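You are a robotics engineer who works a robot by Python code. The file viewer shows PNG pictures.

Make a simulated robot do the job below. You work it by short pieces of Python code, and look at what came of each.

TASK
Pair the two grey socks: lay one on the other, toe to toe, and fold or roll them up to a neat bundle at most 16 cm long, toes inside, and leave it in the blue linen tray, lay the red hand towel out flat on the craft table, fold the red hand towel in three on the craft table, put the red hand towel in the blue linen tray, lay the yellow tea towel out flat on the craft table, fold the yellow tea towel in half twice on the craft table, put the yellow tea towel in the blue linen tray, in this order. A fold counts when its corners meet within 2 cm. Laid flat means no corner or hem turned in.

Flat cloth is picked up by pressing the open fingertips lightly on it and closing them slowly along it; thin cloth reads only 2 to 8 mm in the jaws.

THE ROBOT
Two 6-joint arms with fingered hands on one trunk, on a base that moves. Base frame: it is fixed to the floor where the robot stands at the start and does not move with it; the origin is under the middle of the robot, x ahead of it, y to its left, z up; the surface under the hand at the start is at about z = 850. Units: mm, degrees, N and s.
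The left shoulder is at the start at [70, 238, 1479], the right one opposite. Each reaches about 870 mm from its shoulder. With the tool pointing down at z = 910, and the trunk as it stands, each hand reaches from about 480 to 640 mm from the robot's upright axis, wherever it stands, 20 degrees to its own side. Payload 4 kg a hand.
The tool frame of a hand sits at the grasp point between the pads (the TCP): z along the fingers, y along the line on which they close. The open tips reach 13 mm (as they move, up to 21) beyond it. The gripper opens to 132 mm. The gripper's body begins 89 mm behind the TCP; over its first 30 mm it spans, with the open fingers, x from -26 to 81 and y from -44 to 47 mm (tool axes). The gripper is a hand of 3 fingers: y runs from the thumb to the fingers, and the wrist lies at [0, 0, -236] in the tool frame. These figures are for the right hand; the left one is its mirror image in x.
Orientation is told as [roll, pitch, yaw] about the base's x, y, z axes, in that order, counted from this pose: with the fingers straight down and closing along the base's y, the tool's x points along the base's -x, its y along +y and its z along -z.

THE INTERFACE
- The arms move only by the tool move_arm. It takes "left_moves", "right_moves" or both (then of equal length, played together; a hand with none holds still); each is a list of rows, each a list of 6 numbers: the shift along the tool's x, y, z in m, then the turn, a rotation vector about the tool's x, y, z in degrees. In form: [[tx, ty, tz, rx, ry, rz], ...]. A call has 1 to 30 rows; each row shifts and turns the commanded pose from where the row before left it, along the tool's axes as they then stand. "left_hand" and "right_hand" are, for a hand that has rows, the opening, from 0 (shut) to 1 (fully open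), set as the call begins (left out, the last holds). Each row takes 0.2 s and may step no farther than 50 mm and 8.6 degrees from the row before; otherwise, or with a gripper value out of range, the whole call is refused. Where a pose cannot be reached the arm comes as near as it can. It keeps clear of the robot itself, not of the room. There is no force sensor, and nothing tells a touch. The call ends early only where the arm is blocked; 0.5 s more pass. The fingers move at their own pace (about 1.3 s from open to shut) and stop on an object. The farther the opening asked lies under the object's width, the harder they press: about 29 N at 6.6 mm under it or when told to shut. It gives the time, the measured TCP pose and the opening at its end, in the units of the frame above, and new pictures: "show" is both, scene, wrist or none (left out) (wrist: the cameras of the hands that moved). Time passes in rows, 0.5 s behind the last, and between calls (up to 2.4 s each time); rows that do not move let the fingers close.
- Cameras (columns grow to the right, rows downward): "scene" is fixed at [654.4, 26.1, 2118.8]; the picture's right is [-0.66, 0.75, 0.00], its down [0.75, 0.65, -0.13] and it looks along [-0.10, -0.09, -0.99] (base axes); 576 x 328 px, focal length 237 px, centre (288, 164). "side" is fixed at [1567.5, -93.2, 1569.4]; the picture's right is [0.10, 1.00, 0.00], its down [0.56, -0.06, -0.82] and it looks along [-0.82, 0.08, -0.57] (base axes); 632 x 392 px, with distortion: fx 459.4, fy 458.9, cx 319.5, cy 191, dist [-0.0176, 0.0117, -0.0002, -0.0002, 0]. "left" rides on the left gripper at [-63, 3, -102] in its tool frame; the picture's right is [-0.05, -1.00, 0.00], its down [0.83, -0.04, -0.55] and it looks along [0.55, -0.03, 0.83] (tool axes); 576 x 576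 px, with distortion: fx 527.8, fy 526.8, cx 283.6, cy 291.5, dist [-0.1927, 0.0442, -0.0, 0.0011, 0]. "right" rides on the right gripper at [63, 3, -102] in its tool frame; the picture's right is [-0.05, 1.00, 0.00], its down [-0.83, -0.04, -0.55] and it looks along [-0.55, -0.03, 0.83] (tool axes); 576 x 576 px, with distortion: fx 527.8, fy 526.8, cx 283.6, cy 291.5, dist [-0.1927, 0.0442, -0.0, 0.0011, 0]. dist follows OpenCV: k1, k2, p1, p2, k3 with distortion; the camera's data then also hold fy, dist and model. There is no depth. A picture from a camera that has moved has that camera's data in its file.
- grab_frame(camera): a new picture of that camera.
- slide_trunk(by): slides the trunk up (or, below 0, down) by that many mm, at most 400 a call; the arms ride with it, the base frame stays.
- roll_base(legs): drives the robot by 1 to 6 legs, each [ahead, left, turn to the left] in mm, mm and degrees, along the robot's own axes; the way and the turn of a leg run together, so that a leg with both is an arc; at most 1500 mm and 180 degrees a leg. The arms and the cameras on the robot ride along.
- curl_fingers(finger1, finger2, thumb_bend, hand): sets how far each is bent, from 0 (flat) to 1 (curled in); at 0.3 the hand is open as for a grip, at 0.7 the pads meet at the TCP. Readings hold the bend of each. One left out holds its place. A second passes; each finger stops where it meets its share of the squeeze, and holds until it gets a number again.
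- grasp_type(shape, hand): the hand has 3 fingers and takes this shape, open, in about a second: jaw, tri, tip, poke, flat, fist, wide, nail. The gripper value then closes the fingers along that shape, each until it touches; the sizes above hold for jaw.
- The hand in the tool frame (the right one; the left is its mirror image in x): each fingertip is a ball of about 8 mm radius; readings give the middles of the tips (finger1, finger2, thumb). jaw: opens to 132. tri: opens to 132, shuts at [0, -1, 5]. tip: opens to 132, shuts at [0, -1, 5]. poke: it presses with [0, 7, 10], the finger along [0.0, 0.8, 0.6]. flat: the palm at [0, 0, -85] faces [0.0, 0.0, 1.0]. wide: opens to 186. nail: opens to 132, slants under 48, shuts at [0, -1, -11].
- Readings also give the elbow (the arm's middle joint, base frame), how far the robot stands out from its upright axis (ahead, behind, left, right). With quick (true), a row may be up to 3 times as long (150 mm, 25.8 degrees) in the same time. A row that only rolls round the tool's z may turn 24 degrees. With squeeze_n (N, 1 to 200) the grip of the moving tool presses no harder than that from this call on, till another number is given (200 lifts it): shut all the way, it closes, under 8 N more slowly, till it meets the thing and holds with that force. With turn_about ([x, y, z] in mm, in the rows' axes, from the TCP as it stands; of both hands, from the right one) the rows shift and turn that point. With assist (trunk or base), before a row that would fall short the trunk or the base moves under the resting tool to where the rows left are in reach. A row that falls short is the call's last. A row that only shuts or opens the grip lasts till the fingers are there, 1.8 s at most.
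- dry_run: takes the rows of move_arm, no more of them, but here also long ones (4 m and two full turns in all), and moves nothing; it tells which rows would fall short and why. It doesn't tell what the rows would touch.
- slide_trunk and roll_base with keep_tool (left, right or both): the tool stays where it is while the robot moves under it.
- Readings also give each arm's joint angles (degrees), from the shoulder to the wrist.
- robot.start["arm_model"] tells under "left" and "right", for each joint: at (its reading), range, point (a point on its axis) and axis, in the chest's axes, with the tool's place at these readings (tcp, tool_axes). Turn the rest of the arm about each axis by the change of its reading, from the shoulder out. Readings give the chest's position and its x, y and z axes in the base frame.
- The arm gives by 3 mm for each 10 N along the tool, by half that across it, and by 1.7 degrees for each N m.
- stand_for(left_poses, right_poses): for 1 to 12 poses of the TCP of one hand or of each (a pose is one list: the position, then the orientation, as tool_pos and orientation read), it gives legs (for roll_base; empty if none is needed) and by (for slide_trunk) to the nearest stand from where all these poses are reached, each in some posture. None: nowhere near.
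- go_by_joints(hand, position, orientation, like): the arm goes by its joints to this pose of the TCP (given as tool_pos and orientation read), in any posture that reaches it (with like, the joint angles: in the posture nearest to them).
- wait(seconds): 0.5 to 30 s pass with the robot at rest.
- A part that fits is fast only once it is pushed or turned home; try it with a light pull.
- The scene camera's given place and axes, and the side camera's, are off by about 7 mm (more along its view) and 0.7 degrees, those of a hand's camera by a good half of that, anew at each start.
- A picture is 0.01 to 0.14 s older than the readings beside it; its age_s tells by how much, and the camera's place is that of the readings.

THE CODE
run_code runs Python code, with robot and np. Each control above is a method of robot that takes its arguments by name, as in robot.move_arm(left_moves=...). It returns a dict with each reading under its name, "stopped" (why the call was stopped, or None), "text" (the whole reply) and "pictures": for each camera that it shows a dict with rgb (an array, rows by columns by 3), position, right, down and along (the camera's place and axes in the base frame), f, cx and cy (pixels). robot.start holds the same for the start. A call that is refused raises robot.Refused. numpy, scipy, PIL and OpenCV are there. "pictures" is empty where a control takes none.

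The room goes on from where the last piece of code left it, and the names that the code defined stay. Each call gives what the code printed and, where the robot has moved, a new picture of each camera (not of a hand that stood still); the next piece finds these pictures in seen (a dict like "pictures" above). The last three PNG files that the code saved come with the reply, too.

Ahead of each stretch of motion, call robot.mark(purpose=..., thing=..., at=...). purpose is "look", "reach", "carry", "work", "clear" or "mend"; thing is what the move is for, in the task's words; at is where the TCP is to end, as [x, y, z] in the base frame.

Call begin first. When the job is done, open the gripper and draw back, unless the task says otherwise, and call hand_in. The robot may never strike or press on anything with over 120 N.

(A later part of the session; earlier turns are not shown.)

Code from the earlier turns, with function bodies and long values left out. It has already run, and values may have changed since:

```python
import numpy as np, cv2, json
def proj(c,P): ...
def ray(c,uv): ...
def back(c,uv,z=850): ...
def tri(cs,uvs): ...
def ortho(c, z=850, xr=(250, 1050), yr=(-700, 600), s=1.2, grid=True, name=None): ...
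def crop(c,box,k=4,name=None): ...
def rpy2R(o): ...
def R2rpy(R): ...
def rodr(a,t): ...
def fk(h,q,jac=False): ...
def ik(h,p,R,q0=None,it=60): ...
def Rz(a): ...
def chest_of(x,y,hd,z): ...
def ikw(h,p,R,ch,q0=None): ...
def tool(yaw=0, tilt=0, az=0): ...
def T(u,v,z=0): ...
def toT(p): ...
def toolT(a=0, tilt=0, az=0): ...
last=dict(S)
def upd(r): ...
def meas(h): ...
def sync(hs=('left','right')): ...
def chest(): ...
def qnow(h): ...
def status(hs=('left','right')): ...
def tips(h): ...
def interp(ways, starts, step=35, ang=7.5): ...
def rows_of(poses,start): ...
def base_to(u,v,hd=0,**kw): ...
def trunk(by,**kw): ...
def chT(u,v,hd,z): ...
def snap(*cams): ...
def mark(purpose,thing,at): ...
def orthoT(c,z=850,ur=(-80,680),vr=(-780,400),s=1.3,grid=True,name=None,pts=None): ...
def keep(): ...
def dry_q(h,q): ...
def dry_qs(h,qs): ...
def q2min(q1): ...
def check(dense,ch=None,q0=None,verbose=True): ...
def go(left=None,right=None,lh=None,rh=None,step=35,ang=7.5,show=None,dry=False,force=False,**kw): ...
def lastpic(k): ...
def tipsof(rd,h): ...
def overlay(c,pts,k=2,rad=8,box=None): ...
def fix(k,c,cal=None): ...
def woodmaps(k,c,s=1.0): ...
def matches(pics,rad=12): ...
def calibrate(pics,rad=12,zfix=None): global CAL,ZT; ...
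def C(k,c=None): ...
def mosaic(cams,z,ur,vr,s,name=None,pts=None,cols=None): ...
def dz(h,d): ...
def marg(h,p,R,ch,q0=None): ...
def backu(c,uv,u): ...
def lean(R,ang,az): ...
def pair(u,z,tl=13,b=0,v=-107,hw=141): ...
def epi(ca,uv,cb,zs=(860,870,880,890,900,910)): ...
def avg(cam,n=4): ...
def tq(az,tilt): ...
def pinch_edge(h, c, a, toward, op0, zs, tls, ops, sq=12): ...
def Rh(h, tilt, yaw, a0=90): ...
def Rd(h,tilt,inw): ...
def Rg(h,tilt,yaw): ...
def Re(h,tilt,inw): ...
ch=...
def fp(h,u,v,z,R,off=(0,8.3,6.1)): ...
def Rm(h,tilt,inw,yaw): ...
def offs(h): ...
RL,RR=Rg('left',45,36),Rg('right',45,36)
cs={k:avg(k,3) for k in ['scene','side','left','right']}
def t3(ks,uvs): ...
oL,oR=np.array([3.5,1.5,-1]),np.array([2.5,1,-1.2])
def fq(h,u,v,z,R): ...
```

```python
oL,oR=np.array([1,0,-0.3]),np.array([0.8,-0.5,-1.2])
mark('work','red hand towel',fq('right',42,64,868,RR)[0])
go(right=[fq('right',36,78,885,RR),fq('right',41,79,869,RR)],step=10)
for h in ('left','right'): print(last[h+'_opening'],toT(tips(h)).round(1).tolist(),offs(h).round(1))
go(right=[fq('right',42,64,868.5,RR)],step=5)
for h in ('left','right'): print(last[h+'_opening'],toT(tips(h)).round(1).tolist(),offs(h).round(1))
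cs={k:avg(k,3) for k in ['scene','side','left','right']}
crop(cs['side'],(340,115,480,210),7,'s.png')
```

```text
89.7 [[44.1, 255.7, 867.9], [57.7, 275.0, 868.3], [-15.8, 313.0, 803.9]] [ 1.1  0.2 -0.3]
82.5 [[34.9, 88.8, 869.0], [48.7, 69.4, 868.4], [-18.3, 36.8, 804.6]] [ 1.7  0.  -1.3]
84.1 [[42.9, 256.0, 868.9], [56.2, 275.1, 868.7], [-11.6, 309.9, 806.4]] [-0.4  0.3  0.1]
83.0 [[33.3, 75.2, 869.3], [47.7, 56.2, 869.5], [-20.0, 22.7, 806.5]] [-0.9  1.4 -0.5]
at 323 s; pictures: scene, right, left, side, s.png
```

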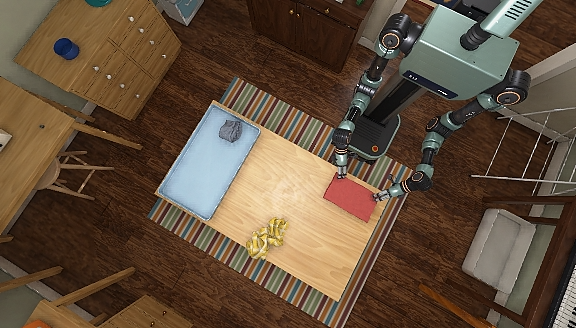

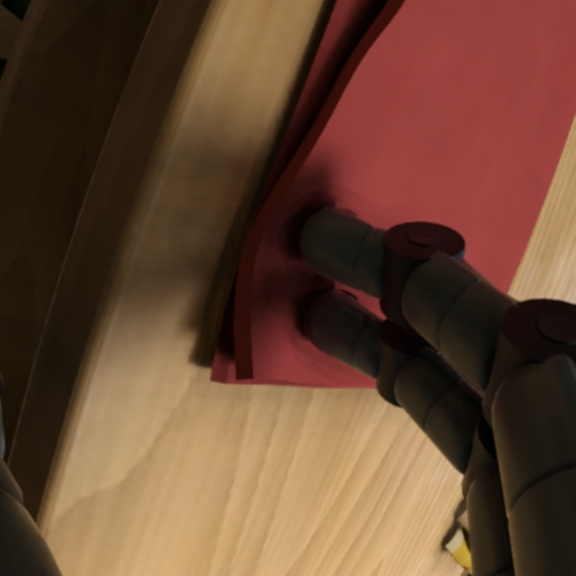

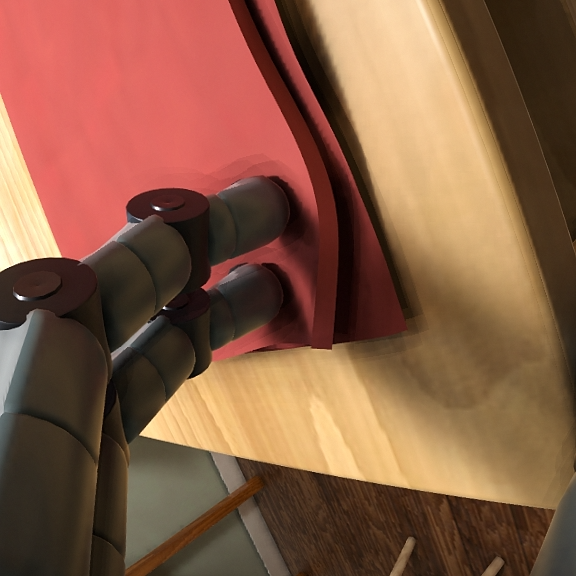

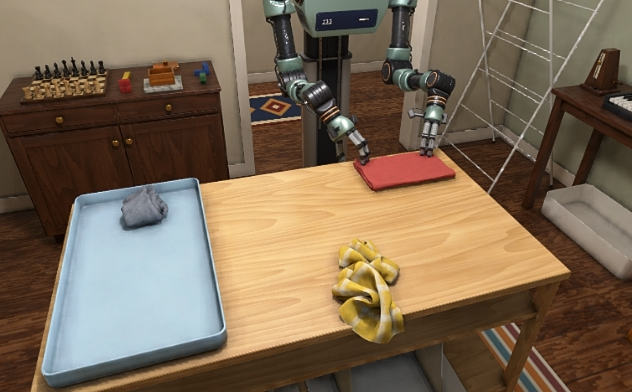

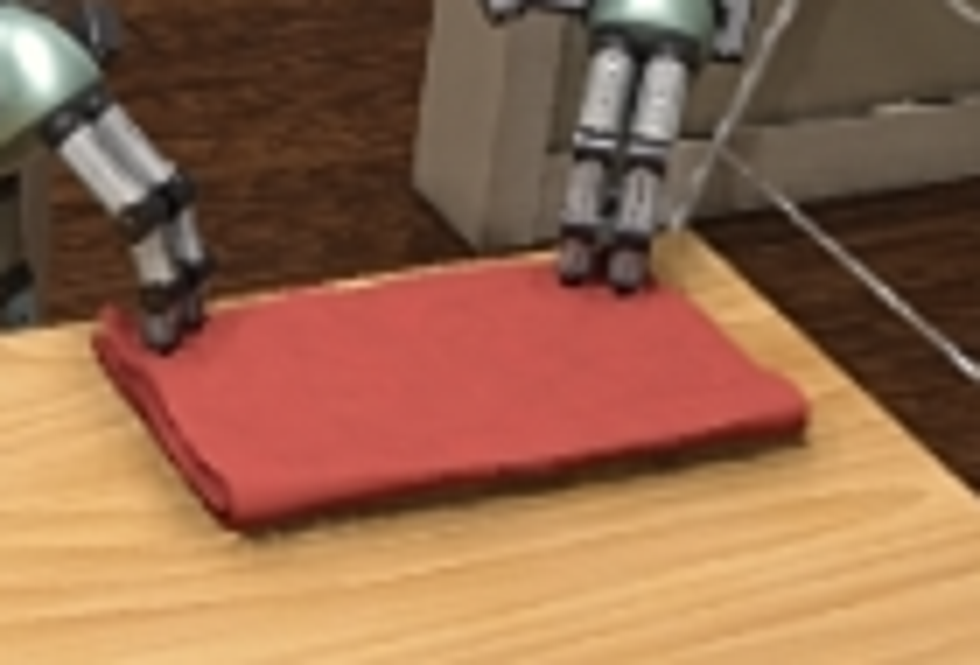

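```python
mark('clear','red hand towel',fq('right',50,67,890,RR)[0])
go(left=[fq('left',50,264,880,RL),fq('left',50,263,892,RL)],right=[fq('right',42,65,880,RR),fq('right',48,67,892,RR)],step=12)
upd(robot.wait(seconds=1))
for h in ('left','right'): print(last[h+'_opening'],toT(tips(h)).round(1).tolist(),offs(h).round(1))
cs={k:avg(k,3) for k in ['scene','side','left','right']}
crop(cs['side'],(340,115,480,210),7,'s.png')
mosaic([cs['scene'],cs['side'],cs['left'],cs['right']],861,(-40,260),(-20,380),1.2,name='m.png',cols=4)
```

```text
88.9 [[44.0, 251.4, 891.6], [57.7, 270.1, 891.2], [-14.3, 307.7, 827.9]] [ 2.  -1.9 -0.4]
86.0 [[41.3, 77.5, 892.2], [53.9, 57.9, 892.6], [-15.0, 22.6, 828.7]] [ 1.1  0.6 -1.1]
at 326 s; pictures: scene, right, left, side, s.png, m.png
```

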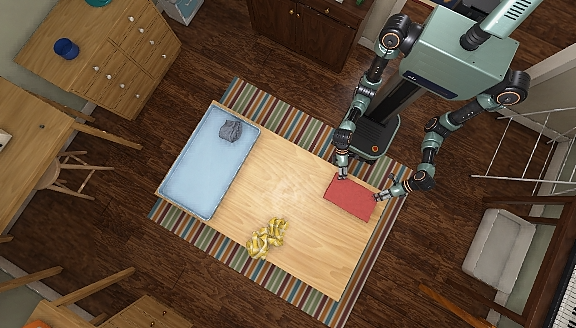

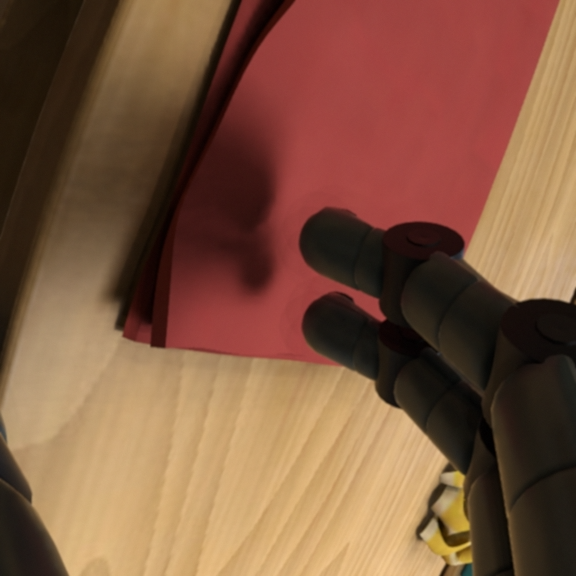

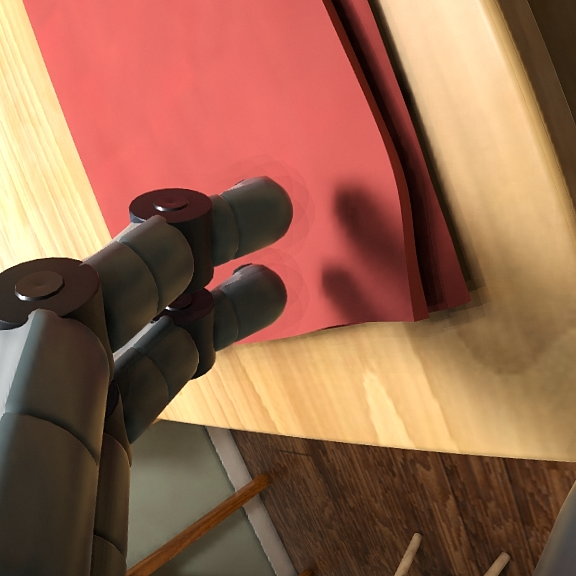

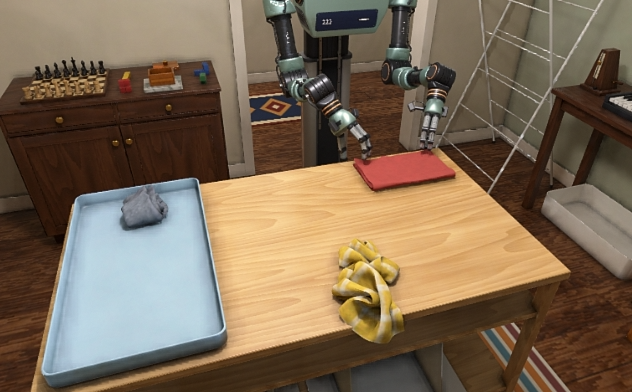

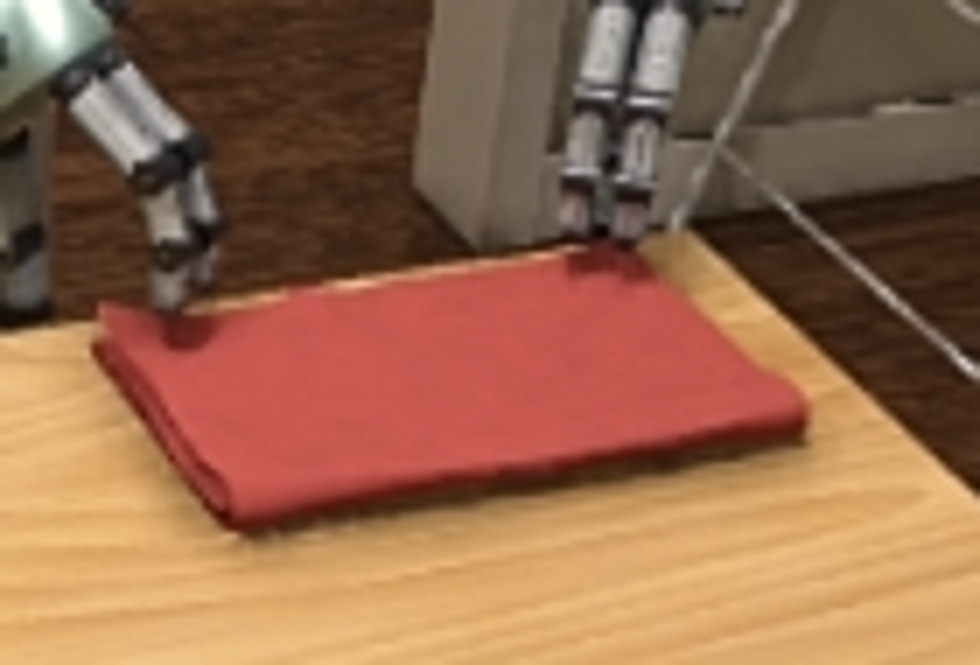

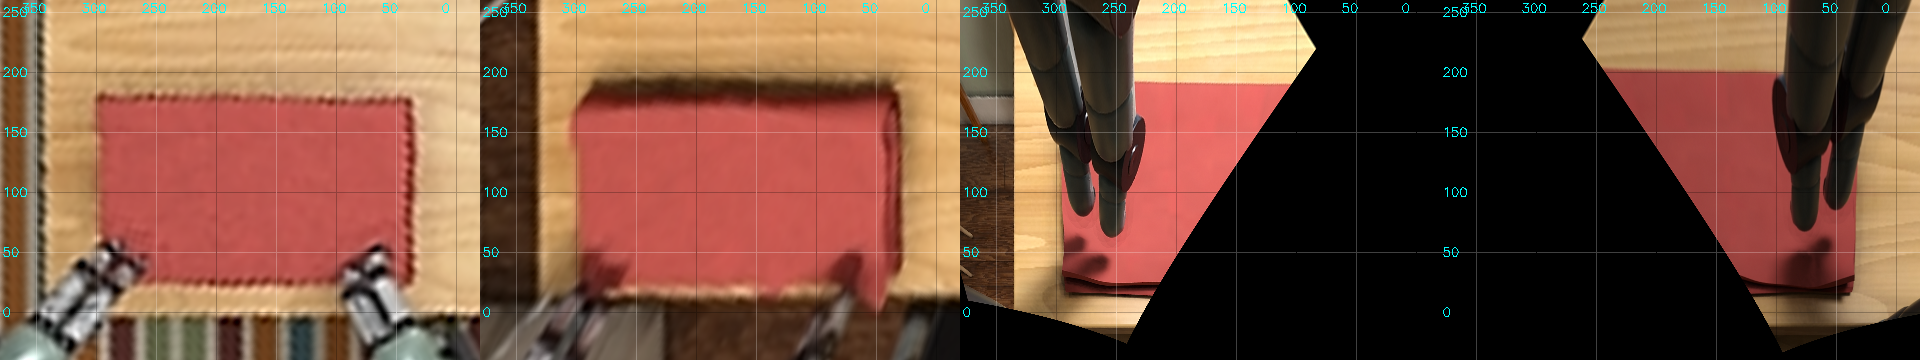

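```python
oL,oR=np.array([1.5,-0.5,-0.3]),np.array([1,0,-1.0])
mark('reach','red hand towel',fq('right',-4,68,867,RR)[0])
go(left=[fq('left',51,262,877,RL),fq('left',55,262,867,RL)],right=[fq('right',51,68,877,RR),fq('right',54,68,867.3,RR)],step=8,squeeze_n=22)
for h in ('left','right'): print(last[h+'_opening'],toT(tips(h)).round(1).tolist(),offs(h).round(1))
go(left=[fq('left',-6,262,866.5,RL)],right=[fq('right',-6,68,866.8,RR)],step=11)
for h in ('left','right'): print(last[h+'_opening'],toT(tips(h)).round(1).tolist(),offs(h).round(1))
```

```text
86.0 [[45.7, 251.8, 869.3], [60.1, 271.5, 869.5], [-10.3, 306.9, 805.7]] [-0.9 -0.7  1.2]
84.6 [[44.5, 77.4, 868.8], [57.0, 57.8, 869.2], [-10.8, 23.8, 805.5]] [-1.6  0.1  0.4]
85.5 [[-12.7, 253.1, 867.7], [2.1, 271.8, 868.1], [-67.3, 308.3, 805.2]] [1.8 0.6 0.1]
84.6 [[-14.4, 76.0, 867.3], [-0.6, 57.0, 867.3], [-68.6, 23.4, 803.0]] [-1.  -1.3 -1.2]
at 329 s; pictures: scene, right, left, side
```

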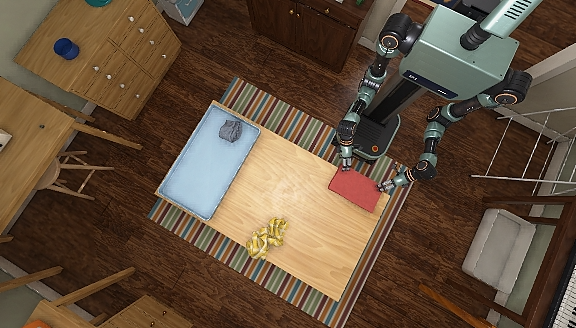

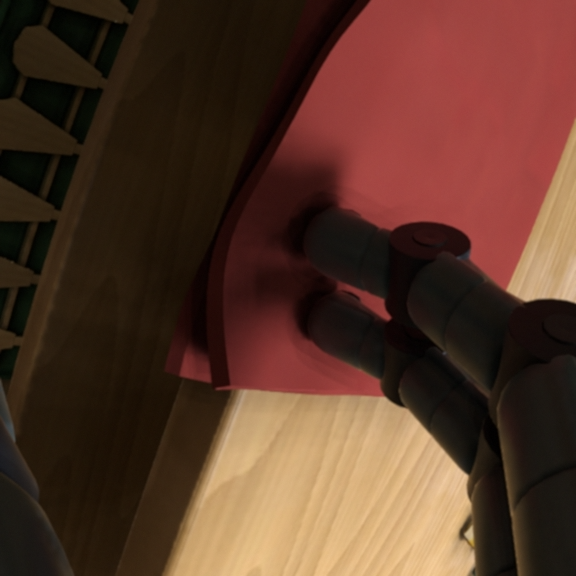

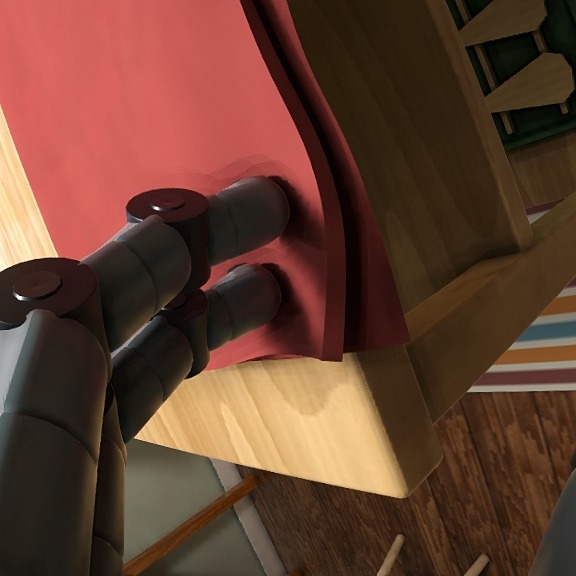

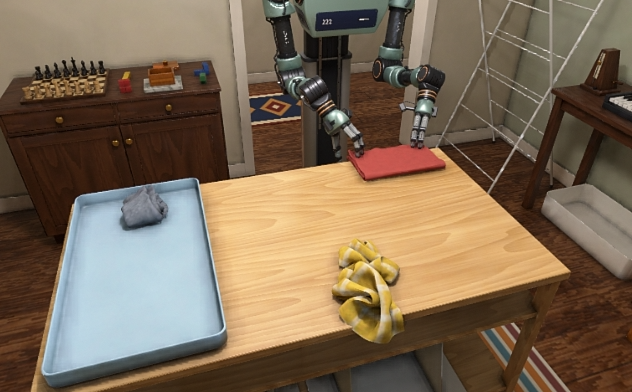

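```python
for h in ('left','right'):
    upd(robot.curl_fingers(thumb_bend=0.72,hand=h))
upd(robot.wait(seconds=0.6))
for h in ('left','right'): print(last[h+'_opening'],last[h+'_bend'],toT(tips(h)).round(1).tolist(),offs(h).round(1))
```

```text
12.1 [0.67, 0.68, 0.69] [[-9.8, 252.4, 869.4], [3.0, 272.0, 870.0], [-18.6, 271.6, 852.4]] [1.8 0.7 0.6]
11.0 [0.68, 0.68, 0.7] [[-13.2, 77.7, 870.0], [0.7, 57.9, 869.2], [-19.3, 58.6, 852.7]] [-0.8 -1.3 -0.9]
at 332 s; pictures: scene, right, left, side
```

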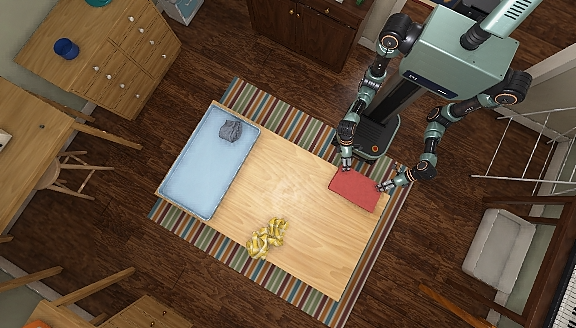

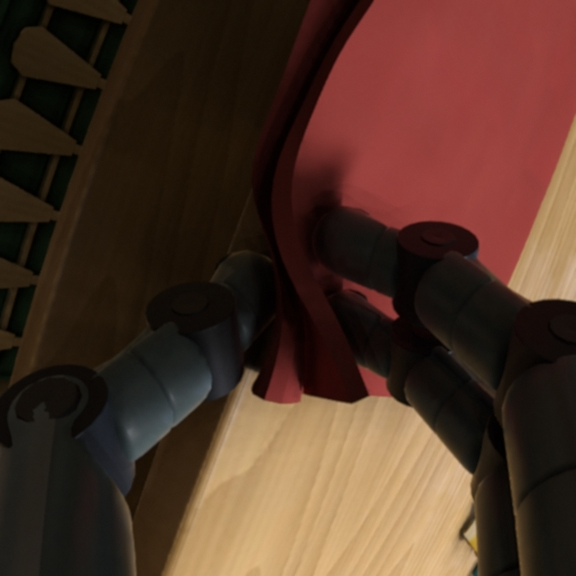

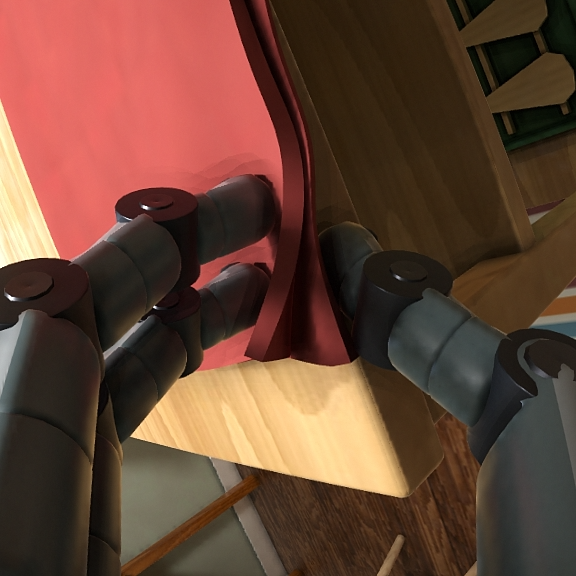

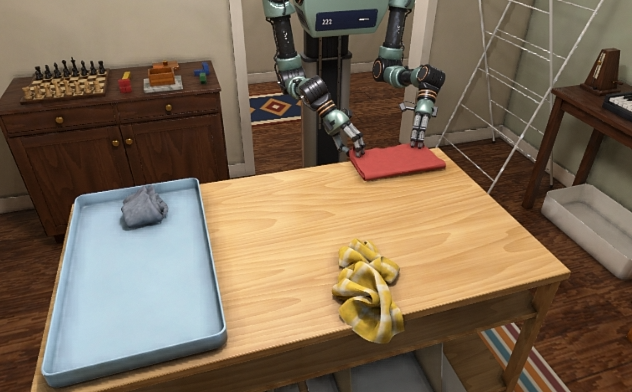

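```python
mark('carry','red hand towel',T(150,165,1080))
go(left=[(T(-10,269,885),RL),(T(50,268,970),Rg('left',48,32)),(T(150,267,1080),Rg('left',50,24))],
   right=[(T(-10,62,885),RR),(T(50,63,970),Rg('right',48,32)),(T(150,64,1080),Rg('right',50,24))],step=20,lh=0,rh=0,squeeze_n=18)
status()
ch=chT(-270,-580,0,1268)
for (u,z,tl,yw) in [(530,990,50,18),(510,990,50,18),(490,930,42,15),(425,878,25,15),(425,878,20,12)]:
    print(u,z,tl,yw,marg('left',T(u,-478,z),Rg('left',tl,yw),ch))
```

```text
left 16 rows; bad [(0, 'body1.9'), (1, 'body2.0'), (2, 'body2.2'), (3, 'body2.4'), (4, 'body2.6'), (5, 'body2.7'), (6, 'body2.9'), (7, 'body2.9'), (8, 'body3.1'), (9, 'body2.7'), (10, 'body1.9'), (11, 'body1.0'), (12, 'body0.0')] qmin [  0. -13.  94.   6. -86. -38.] qmax [ 38. -11. 112.  16. -76. -19.]
right 16 rows; bad [] qmin [  0. -10.  95.   9. -86. -36.] qmax [ 38.  -7. 113.  20. -76. -18.]
left hand would fall short: row 5, 6, 7, 8, 9, 10, 11, 12, 13, 14, 15, 16 (row 5: the arm would meet the robot's body; short by 14.0 mm and 1.0 degrees; another posture of the arm reaches the last pose; with assist the robot looks for a place from which the rows are in reach)
left fingertips at the last pose, as now bent (base frame): [[471.0, 355.0, 1084.0], [475.0, 379.0, 1084.0], [457.0, 371.0, 1065.0]]
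right fingertips at the last pose, as now bent (base frame): [[505.0, 186.0, 1084.0], [520.0, 167.0, 1083.0], [500.0, 168.0, 1067.0]]
Traceback (most recent call last):
  File "code132", line 2, in <module>
    go(left=[(T(-10,269,885),RL),(T(50,268,970),Rg('left',48,32)),(T(150,267,1080),Rg('left',50,24))],
    ~~^^^^^^^^^^^^^^^^^^^^^^^^^^^^^^^^^^^^^^^^^^^^^^^^^^^^^^^^^^^^^^^^^^^^^^^^^^^^^^^^^^^^^^^^^^^^^^^^
  File "code11", line 24, in go
    raise RuntimeError('dry run falls short; nothing moved')
RuntimeError: dry run falls short; nothing moved
at 332 s; pictures: scene, side
```

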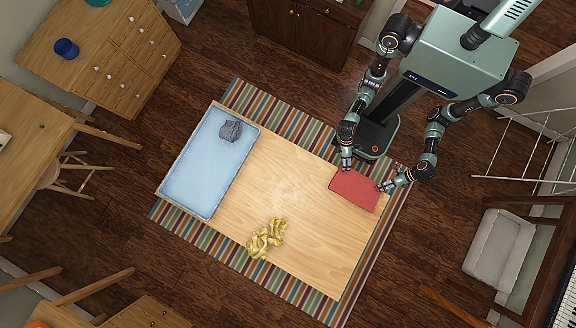

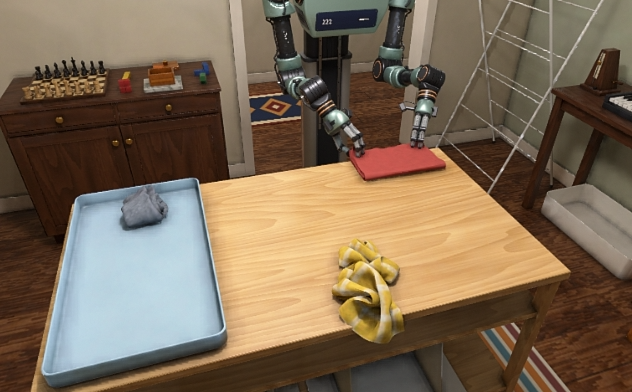

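```python
mark('carry','red hand towel',T(150,170,1080))
go(left=[(T(-10,271,885),Rg('left',45,37)),(T(50,273,970),Rg('left',48,36)),(T(150,273,1080),Rg('left',50,27))],
   right=[(T(-10,64,885),RR),(T(50,67,970),Rg('right',48,34)),(T(150,68,1080),Rg('right',50,27))],step=20,lh=0,rh=0,squeeze_n=18)
status()
ch=chT(-270,-580,0,1268)
for (u,z,tl,yw) in [(530,990,50,18),(510,990,50,18),(490,930,42,15),(425,878,25,15),(425,878,20,12)]:
    print(u,z,tl,yw,marg('left',T(u,-478,z),Rg('left',tl,yw),ch))
```

```text
left T [ 149.4  272.8 1078. ] meas-cmd [-0.5 -0.3 -2. ] rot err 0.3 open 1.1 q [ 39.  -9.  92.  12. -85. -20.]
right T [ 150.7   65.  1078. ] meas-cmd [ 1.3 -2.8 -2. ] rot err 0.9 open 1.6 q [ 39.  -8.  92.  12. -86. -20.]
base T [-551.  168.] hd 0.1 chest z 1266.1 t 335.7
530 990 50 18 {'e': 0.1, 'body': 8.5, 'q': [46.0, -10.0, 62.0, 5.0, -60.0, -15.0]}
510 990 50 18 {'e': 0.1, 'body': 6.7, 'q': [42.0, -10.0, 70.0, 4.0, -63.0, -15.0]}
490 930 42 15 {'e': 0.0, 'body': 4.9, 'q': [40.0, -12.0, 66.0, -2.0, -65.0, -11.0]}
425 878 25 15 {'e': 0.2, 'body': 2.3, 'q': [38.0, -14.0, 66.0, -7.0, -80.0, -9.0]}
425 878 20 12 {'e': 0.2, 'body': 3.3, 'q': [43.0, -14.0, 60.0, -9.0, -83.0, -5.0]}
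at 336 s; pictures: scene, right, left, side
```

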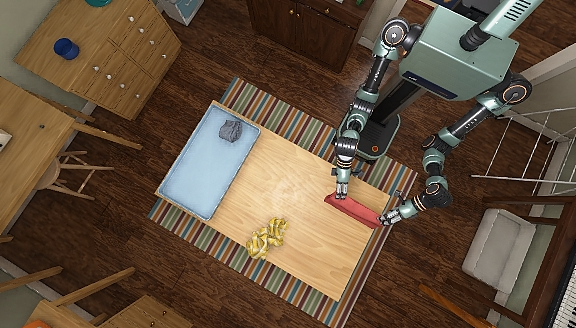

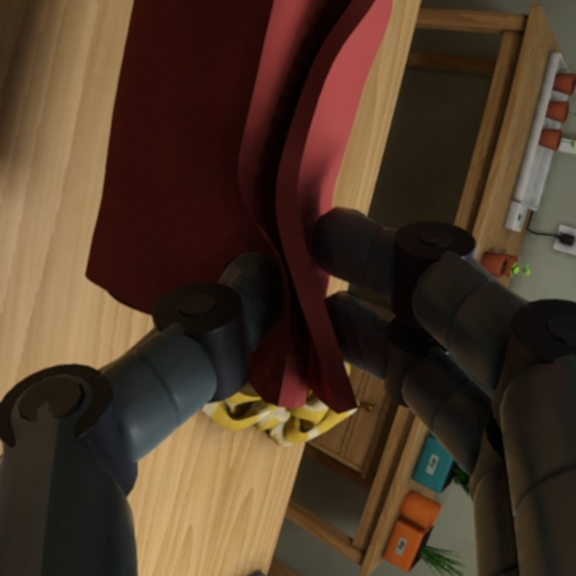

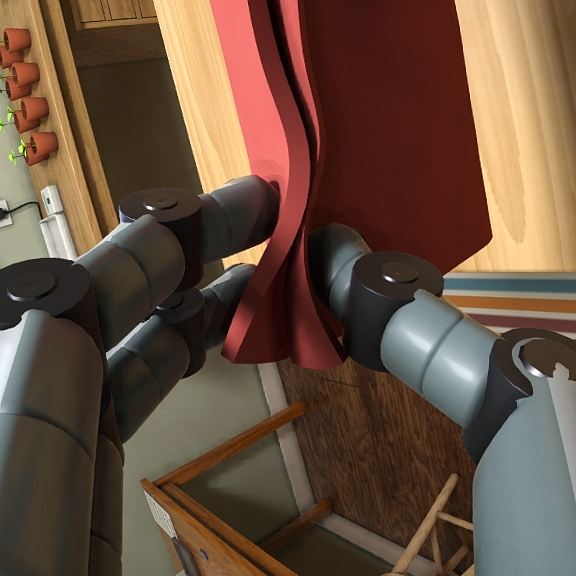

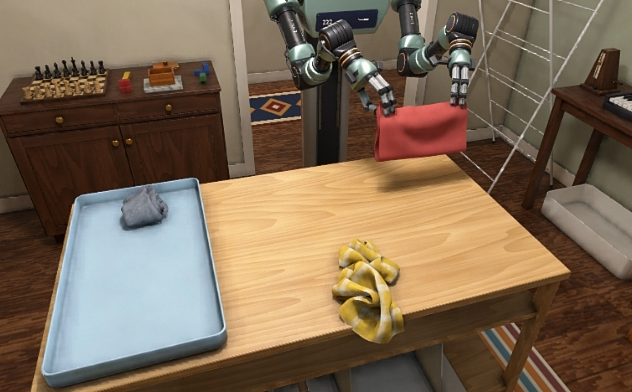

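```python
mark('carry','red hand towel',T(420,-580,1078))
base_to(-285,-580,0); status()
cs={k:avg(k,3) for k in ['scene','side','left','right']}
mosaic([cs['scene'],cs['side']],885,(-40,640),(-800,-360),1.2,name='m.png',cols=4)
crop(cs['side'],(0,100,300,392),3,'s.png')
```

```text
left T [ 410.2 -494.2 1077.2] meas-cmd [0. 0. 0.] rot err 0.0 open 1.1 q [ 38.  -9.  96.  12. -87. -20.]
right T [ 405.2 -700.5 1077. ] meas-cmd [0. 0. 0.] rot err 0.0 open 1.6 q [ 38.  -9.  96.  12. -87. -20.]
base T [-296. -588.] hd -0.7 chest z 1269.9 t 340.4
at 341 s; pictures: scene, right, left, side, m.png, s.png
```

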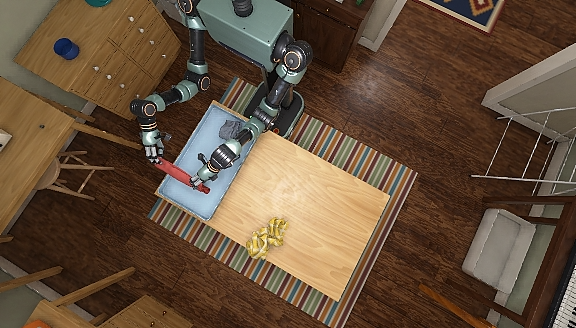

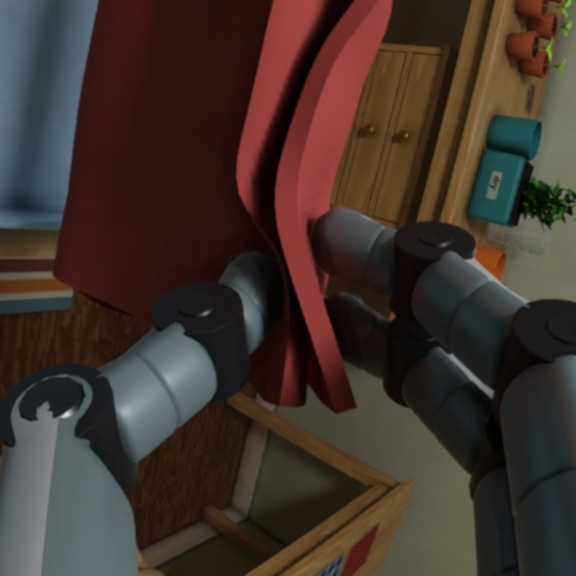

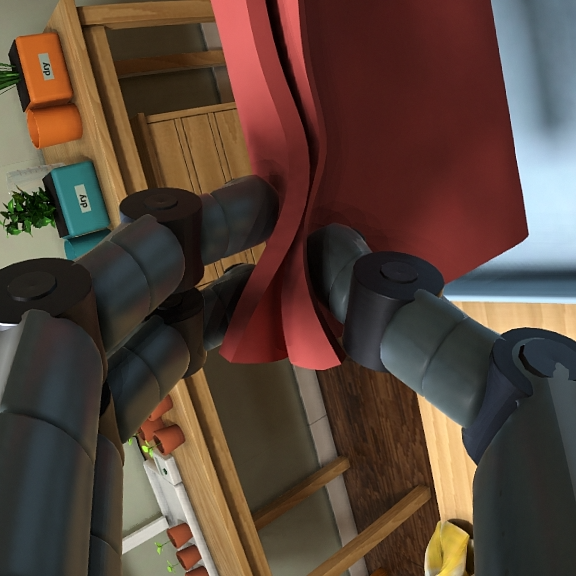

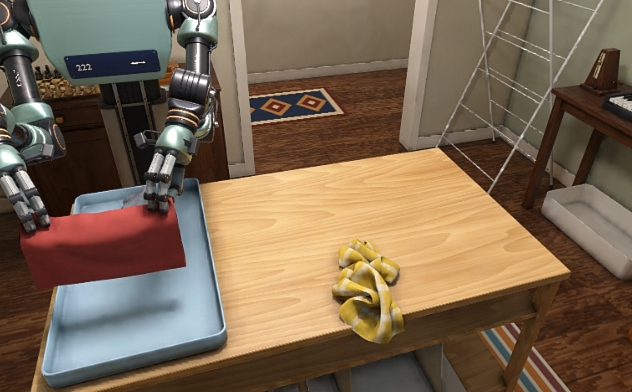

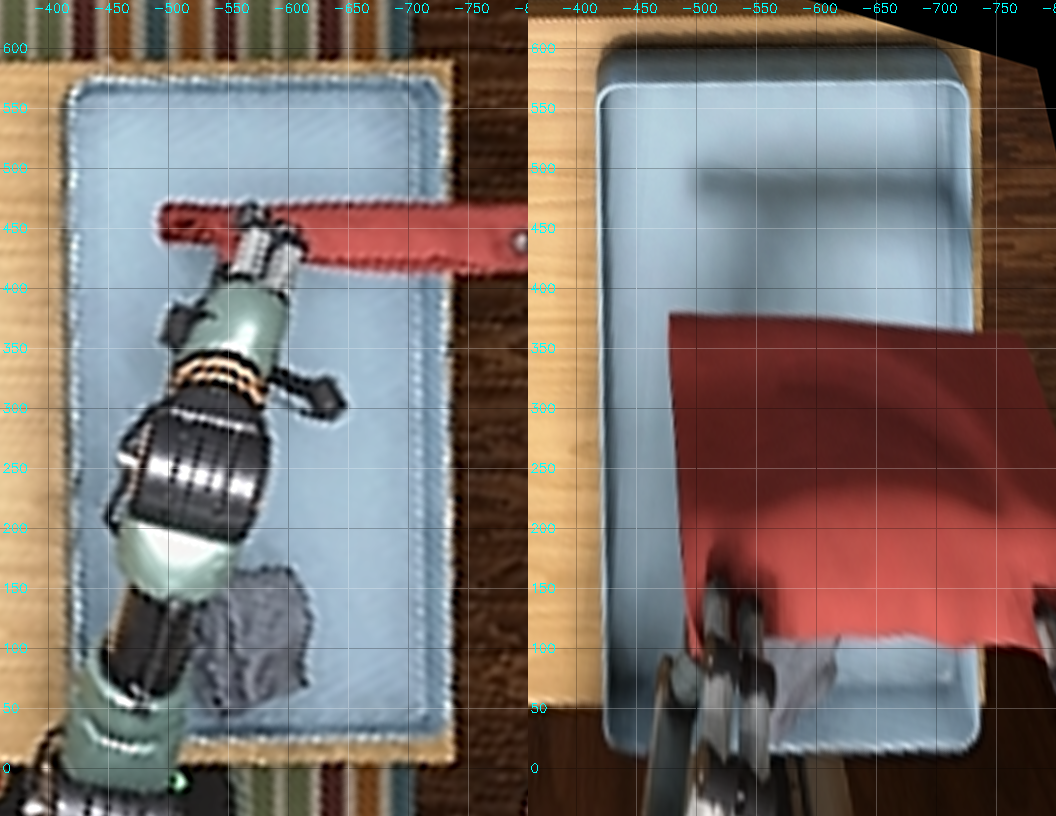

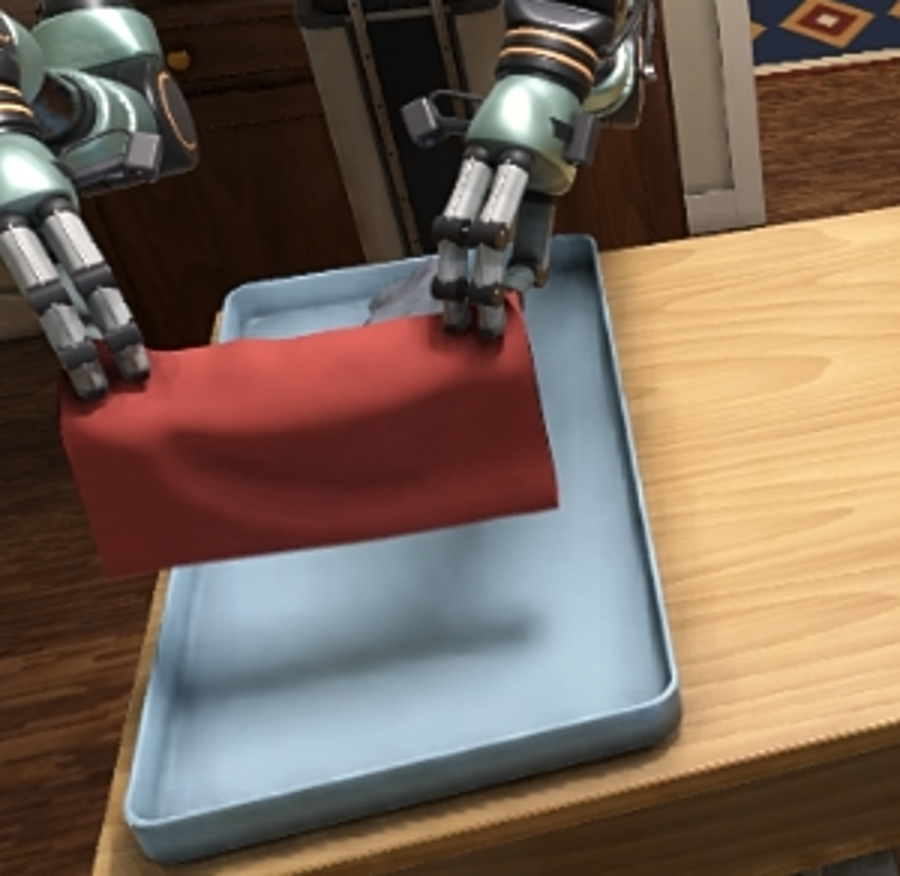

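```python
print(t3(['side','left'],[(186,266),(528,236)]),t3(['side','right'],[(37,290),(54,273)]))
path=[(505,1010,50,20),(500,980,48,19),(472,930,42,17),(432,888,30,15),(422,877,22,13)]
d=go(left=[(T(u,-473,z),Rg('left',tl,yw)) for u,z,tl,yw in path],right=[(T(u,-678,z),Rg('right',tl,yw)) for u,z,tl,yw in path],step=20,dry=True)
```

```text
(array([ 426.6, -467.8,  935.9]), [4.1, 4.1]) (array([ 421.4, -736.9,  941.2]), [2.6, 2.6])
left 17 rows; bad [] qmin [ 38. -12.  61.  -6. -85. -20.] qmax [ 45.  -7.  94.  10. -64.  -6.]
right 17 rows; bad [] qmin [ 37. -15.  57.  -8. -85. -19.] qmax [ 46.  -9.  95.  11. -63.  -6.]
every row is in reach
left fingertips at the last pose, as now bent (base frame): [[890.0, -307.0, 878.0], [890.0, -283.0, 878.0], [870.0, -295.0, 872.0]]
right fingertips at the last pose, as now bent (base frame): [[927.0, -480.0, 878.0], [937.0, -501.0, 879.0], [914.0, -499.0, 871.0]]
at 341 s; pictures: scene, side
```

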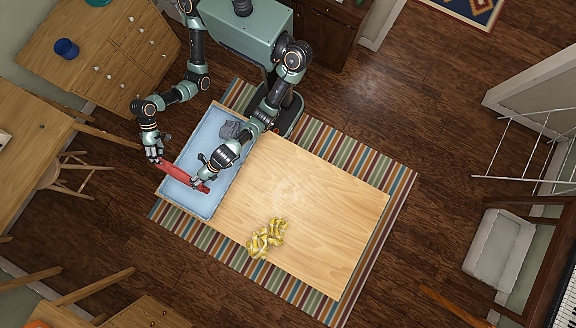

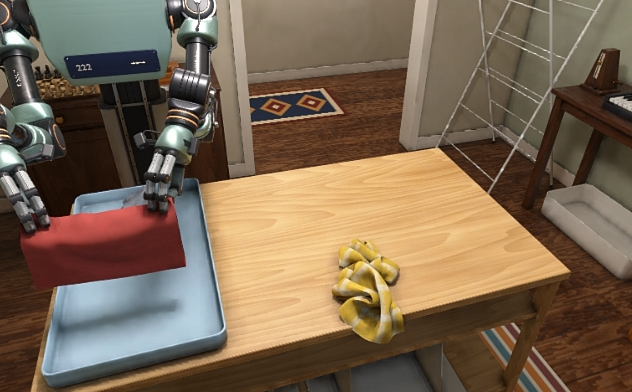

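```python
mark('carry','red hand towel',T(410,-571,880))
path=[(490,1045,50,22),(526,1000,50,19),(503,982,48,18),(472,938,42,17),(435,897,32,15),(412,880,24,14)]
go(left=[(T(u,-468,z),Rg('left',tl,yw)) for u,z,tl,yw in path],right=[(T(u,-674,z),Rg('right',tl,yw)) for u,z,tl,yw in path],step=15)
status()
for h in ('left','right'): print(last[h+'_opening'],toT(tips(h)).round(1).tolist(),offs(h).round(1))
cs={k:avg(k,3) for k in ['scene','side','left','right']}
mosaic([cs['scene'],cs['side']],865,(-40,640),(-800,-360),1.2,name='m.png',cols=4)
crop(cs['side'],(0,180,300,392),4,'s.png')
```

```text
left T [ 412.1 -468.3  882.8] meas-cmd [ 0.2 -0.2  2.8] rot err 0.8 open 1.1 q [ 40. -10.  65.  -4. -80.  -8.]
right T [ 413.7 -672.2  880.7] meas-cmd [1.3 2.1 0.7] rot err 0.6 open 1.5 q [ 42. -16.  60.  -9. -78.  -7.]
base T [-296. -588.] hd -0.6 chest z 1270.0 t 346.2
1.1 [[419.2, -481.9, 882.2], [425.6, -459.1, 882.7], [405.2, -467.1, 874.2]] [ 0.1 -0.3  2.8]
1.5 [[420.3, -657.5, 880.1], [426.4, -681.8, 879.6], [406.0, -674.1, 872.3]] [1.7 1.8 0.7]
at 346 s; pictures: scene, right, left, side, m.png, s.png
```

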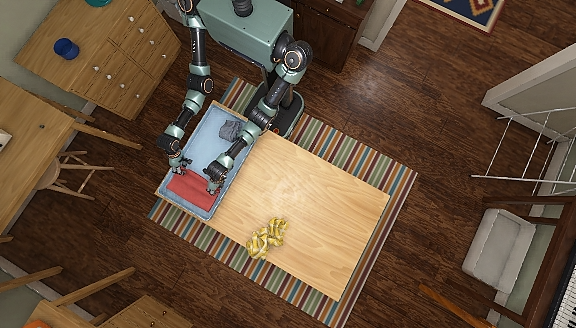

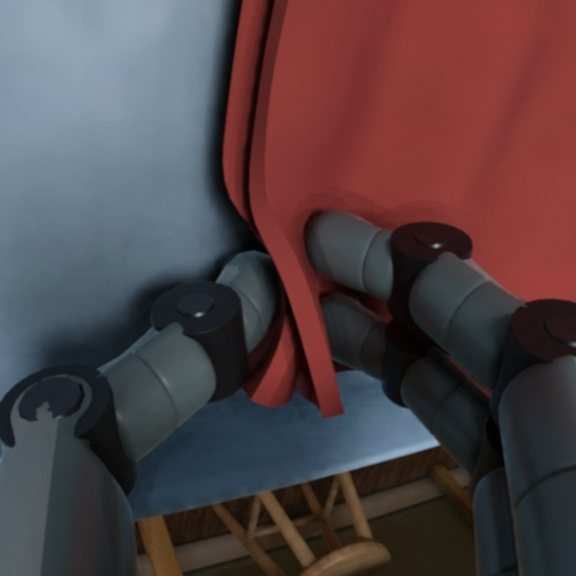

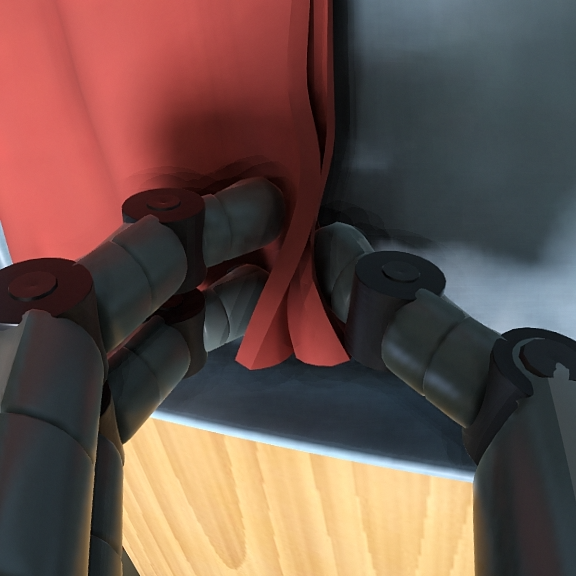

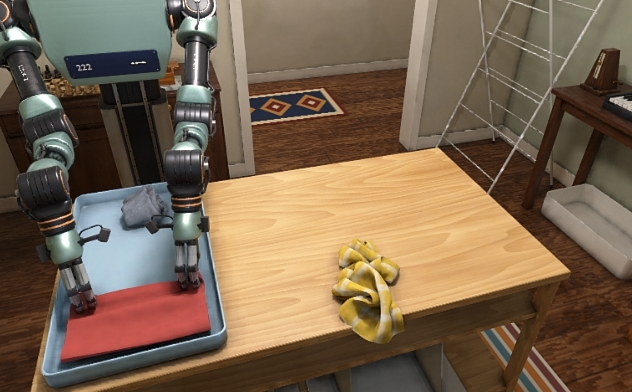

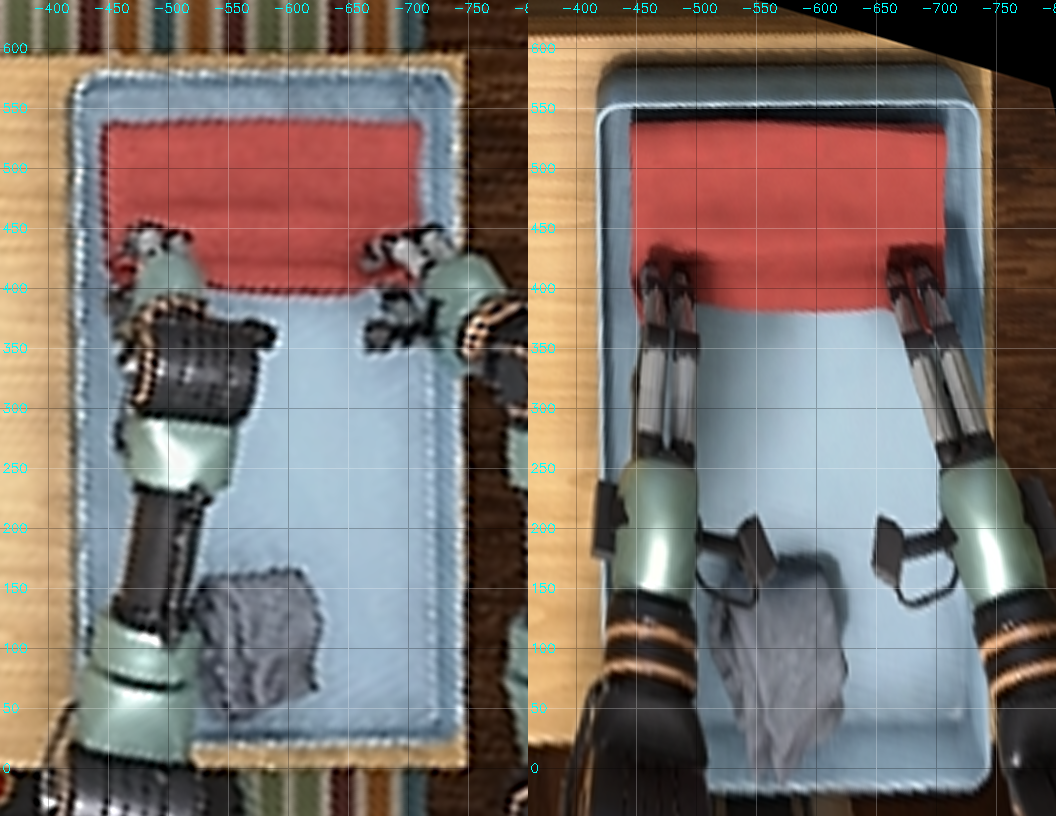

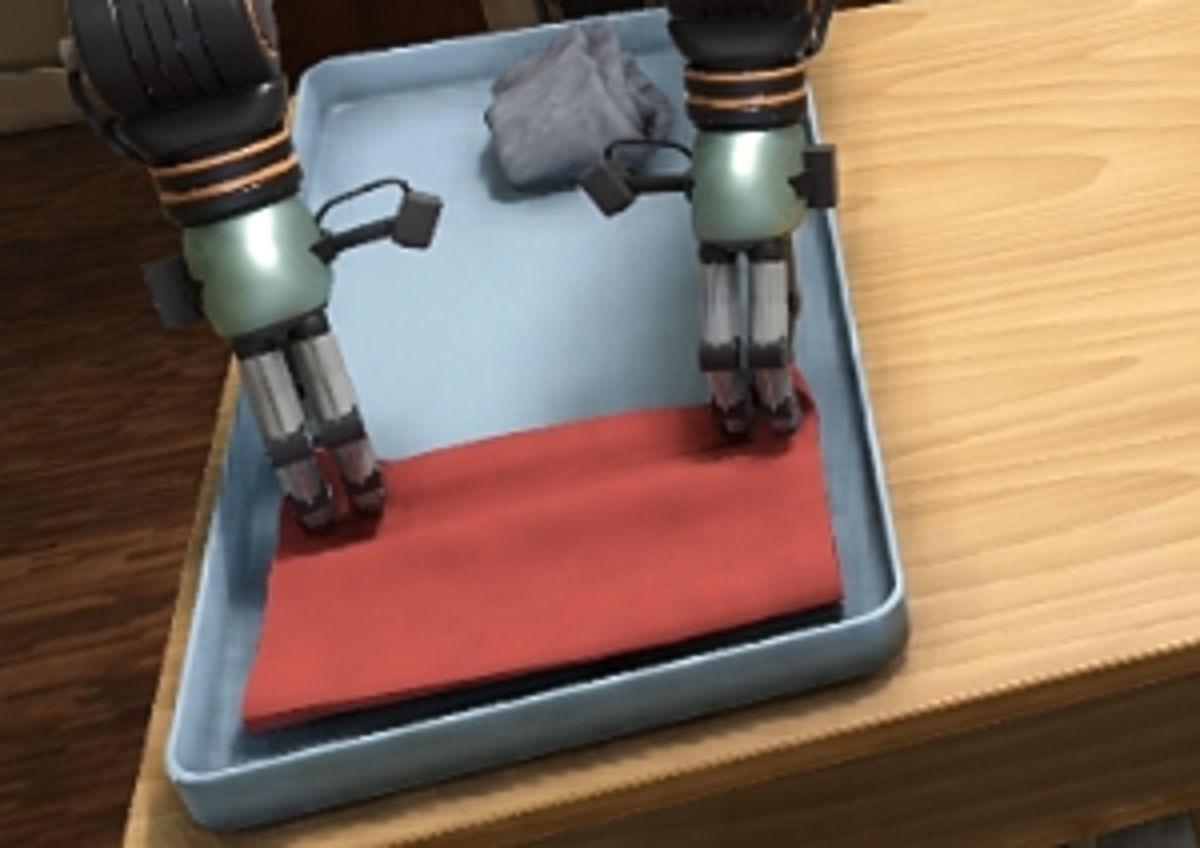

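```python
mark('clear','red hand towel',T(378,-571,886))
go(left=[(T(396,-468,882),Rg('left',21,14)),(T(378,-468,884),Rm('left',12,8,6))],right=[(T(396,-674,883),Rg('right',21,14)),(T(378,-674,885),Rm('right',12,8,6))],step=7,lh=0.3,rh=0.3)
for h in ('left','right'): print(last[h+'_opening'],toT(tips(h)).round(1).tolist(),offs(h).round(1))
cs={k:avg(k,3) for k in ['scene','side','left','right']}
crop(cs['side'],(0,180,300,392),4,'s.png')
```

```text
41.6 [[402.2, -483.4, 888.2], [403.7, -459.6, 885.0], [346.6, -465.4, 875.3]] [-3.5 -0.1  1.2]
39.1 [[404.3, -657.4, 889.9], [406.4, -680.9, 886.9], [350.2, -675.2, 877.8]] [-0.6  1.3  2.9]
at 349 s; pictures: scene, right, left, side, s.png
```

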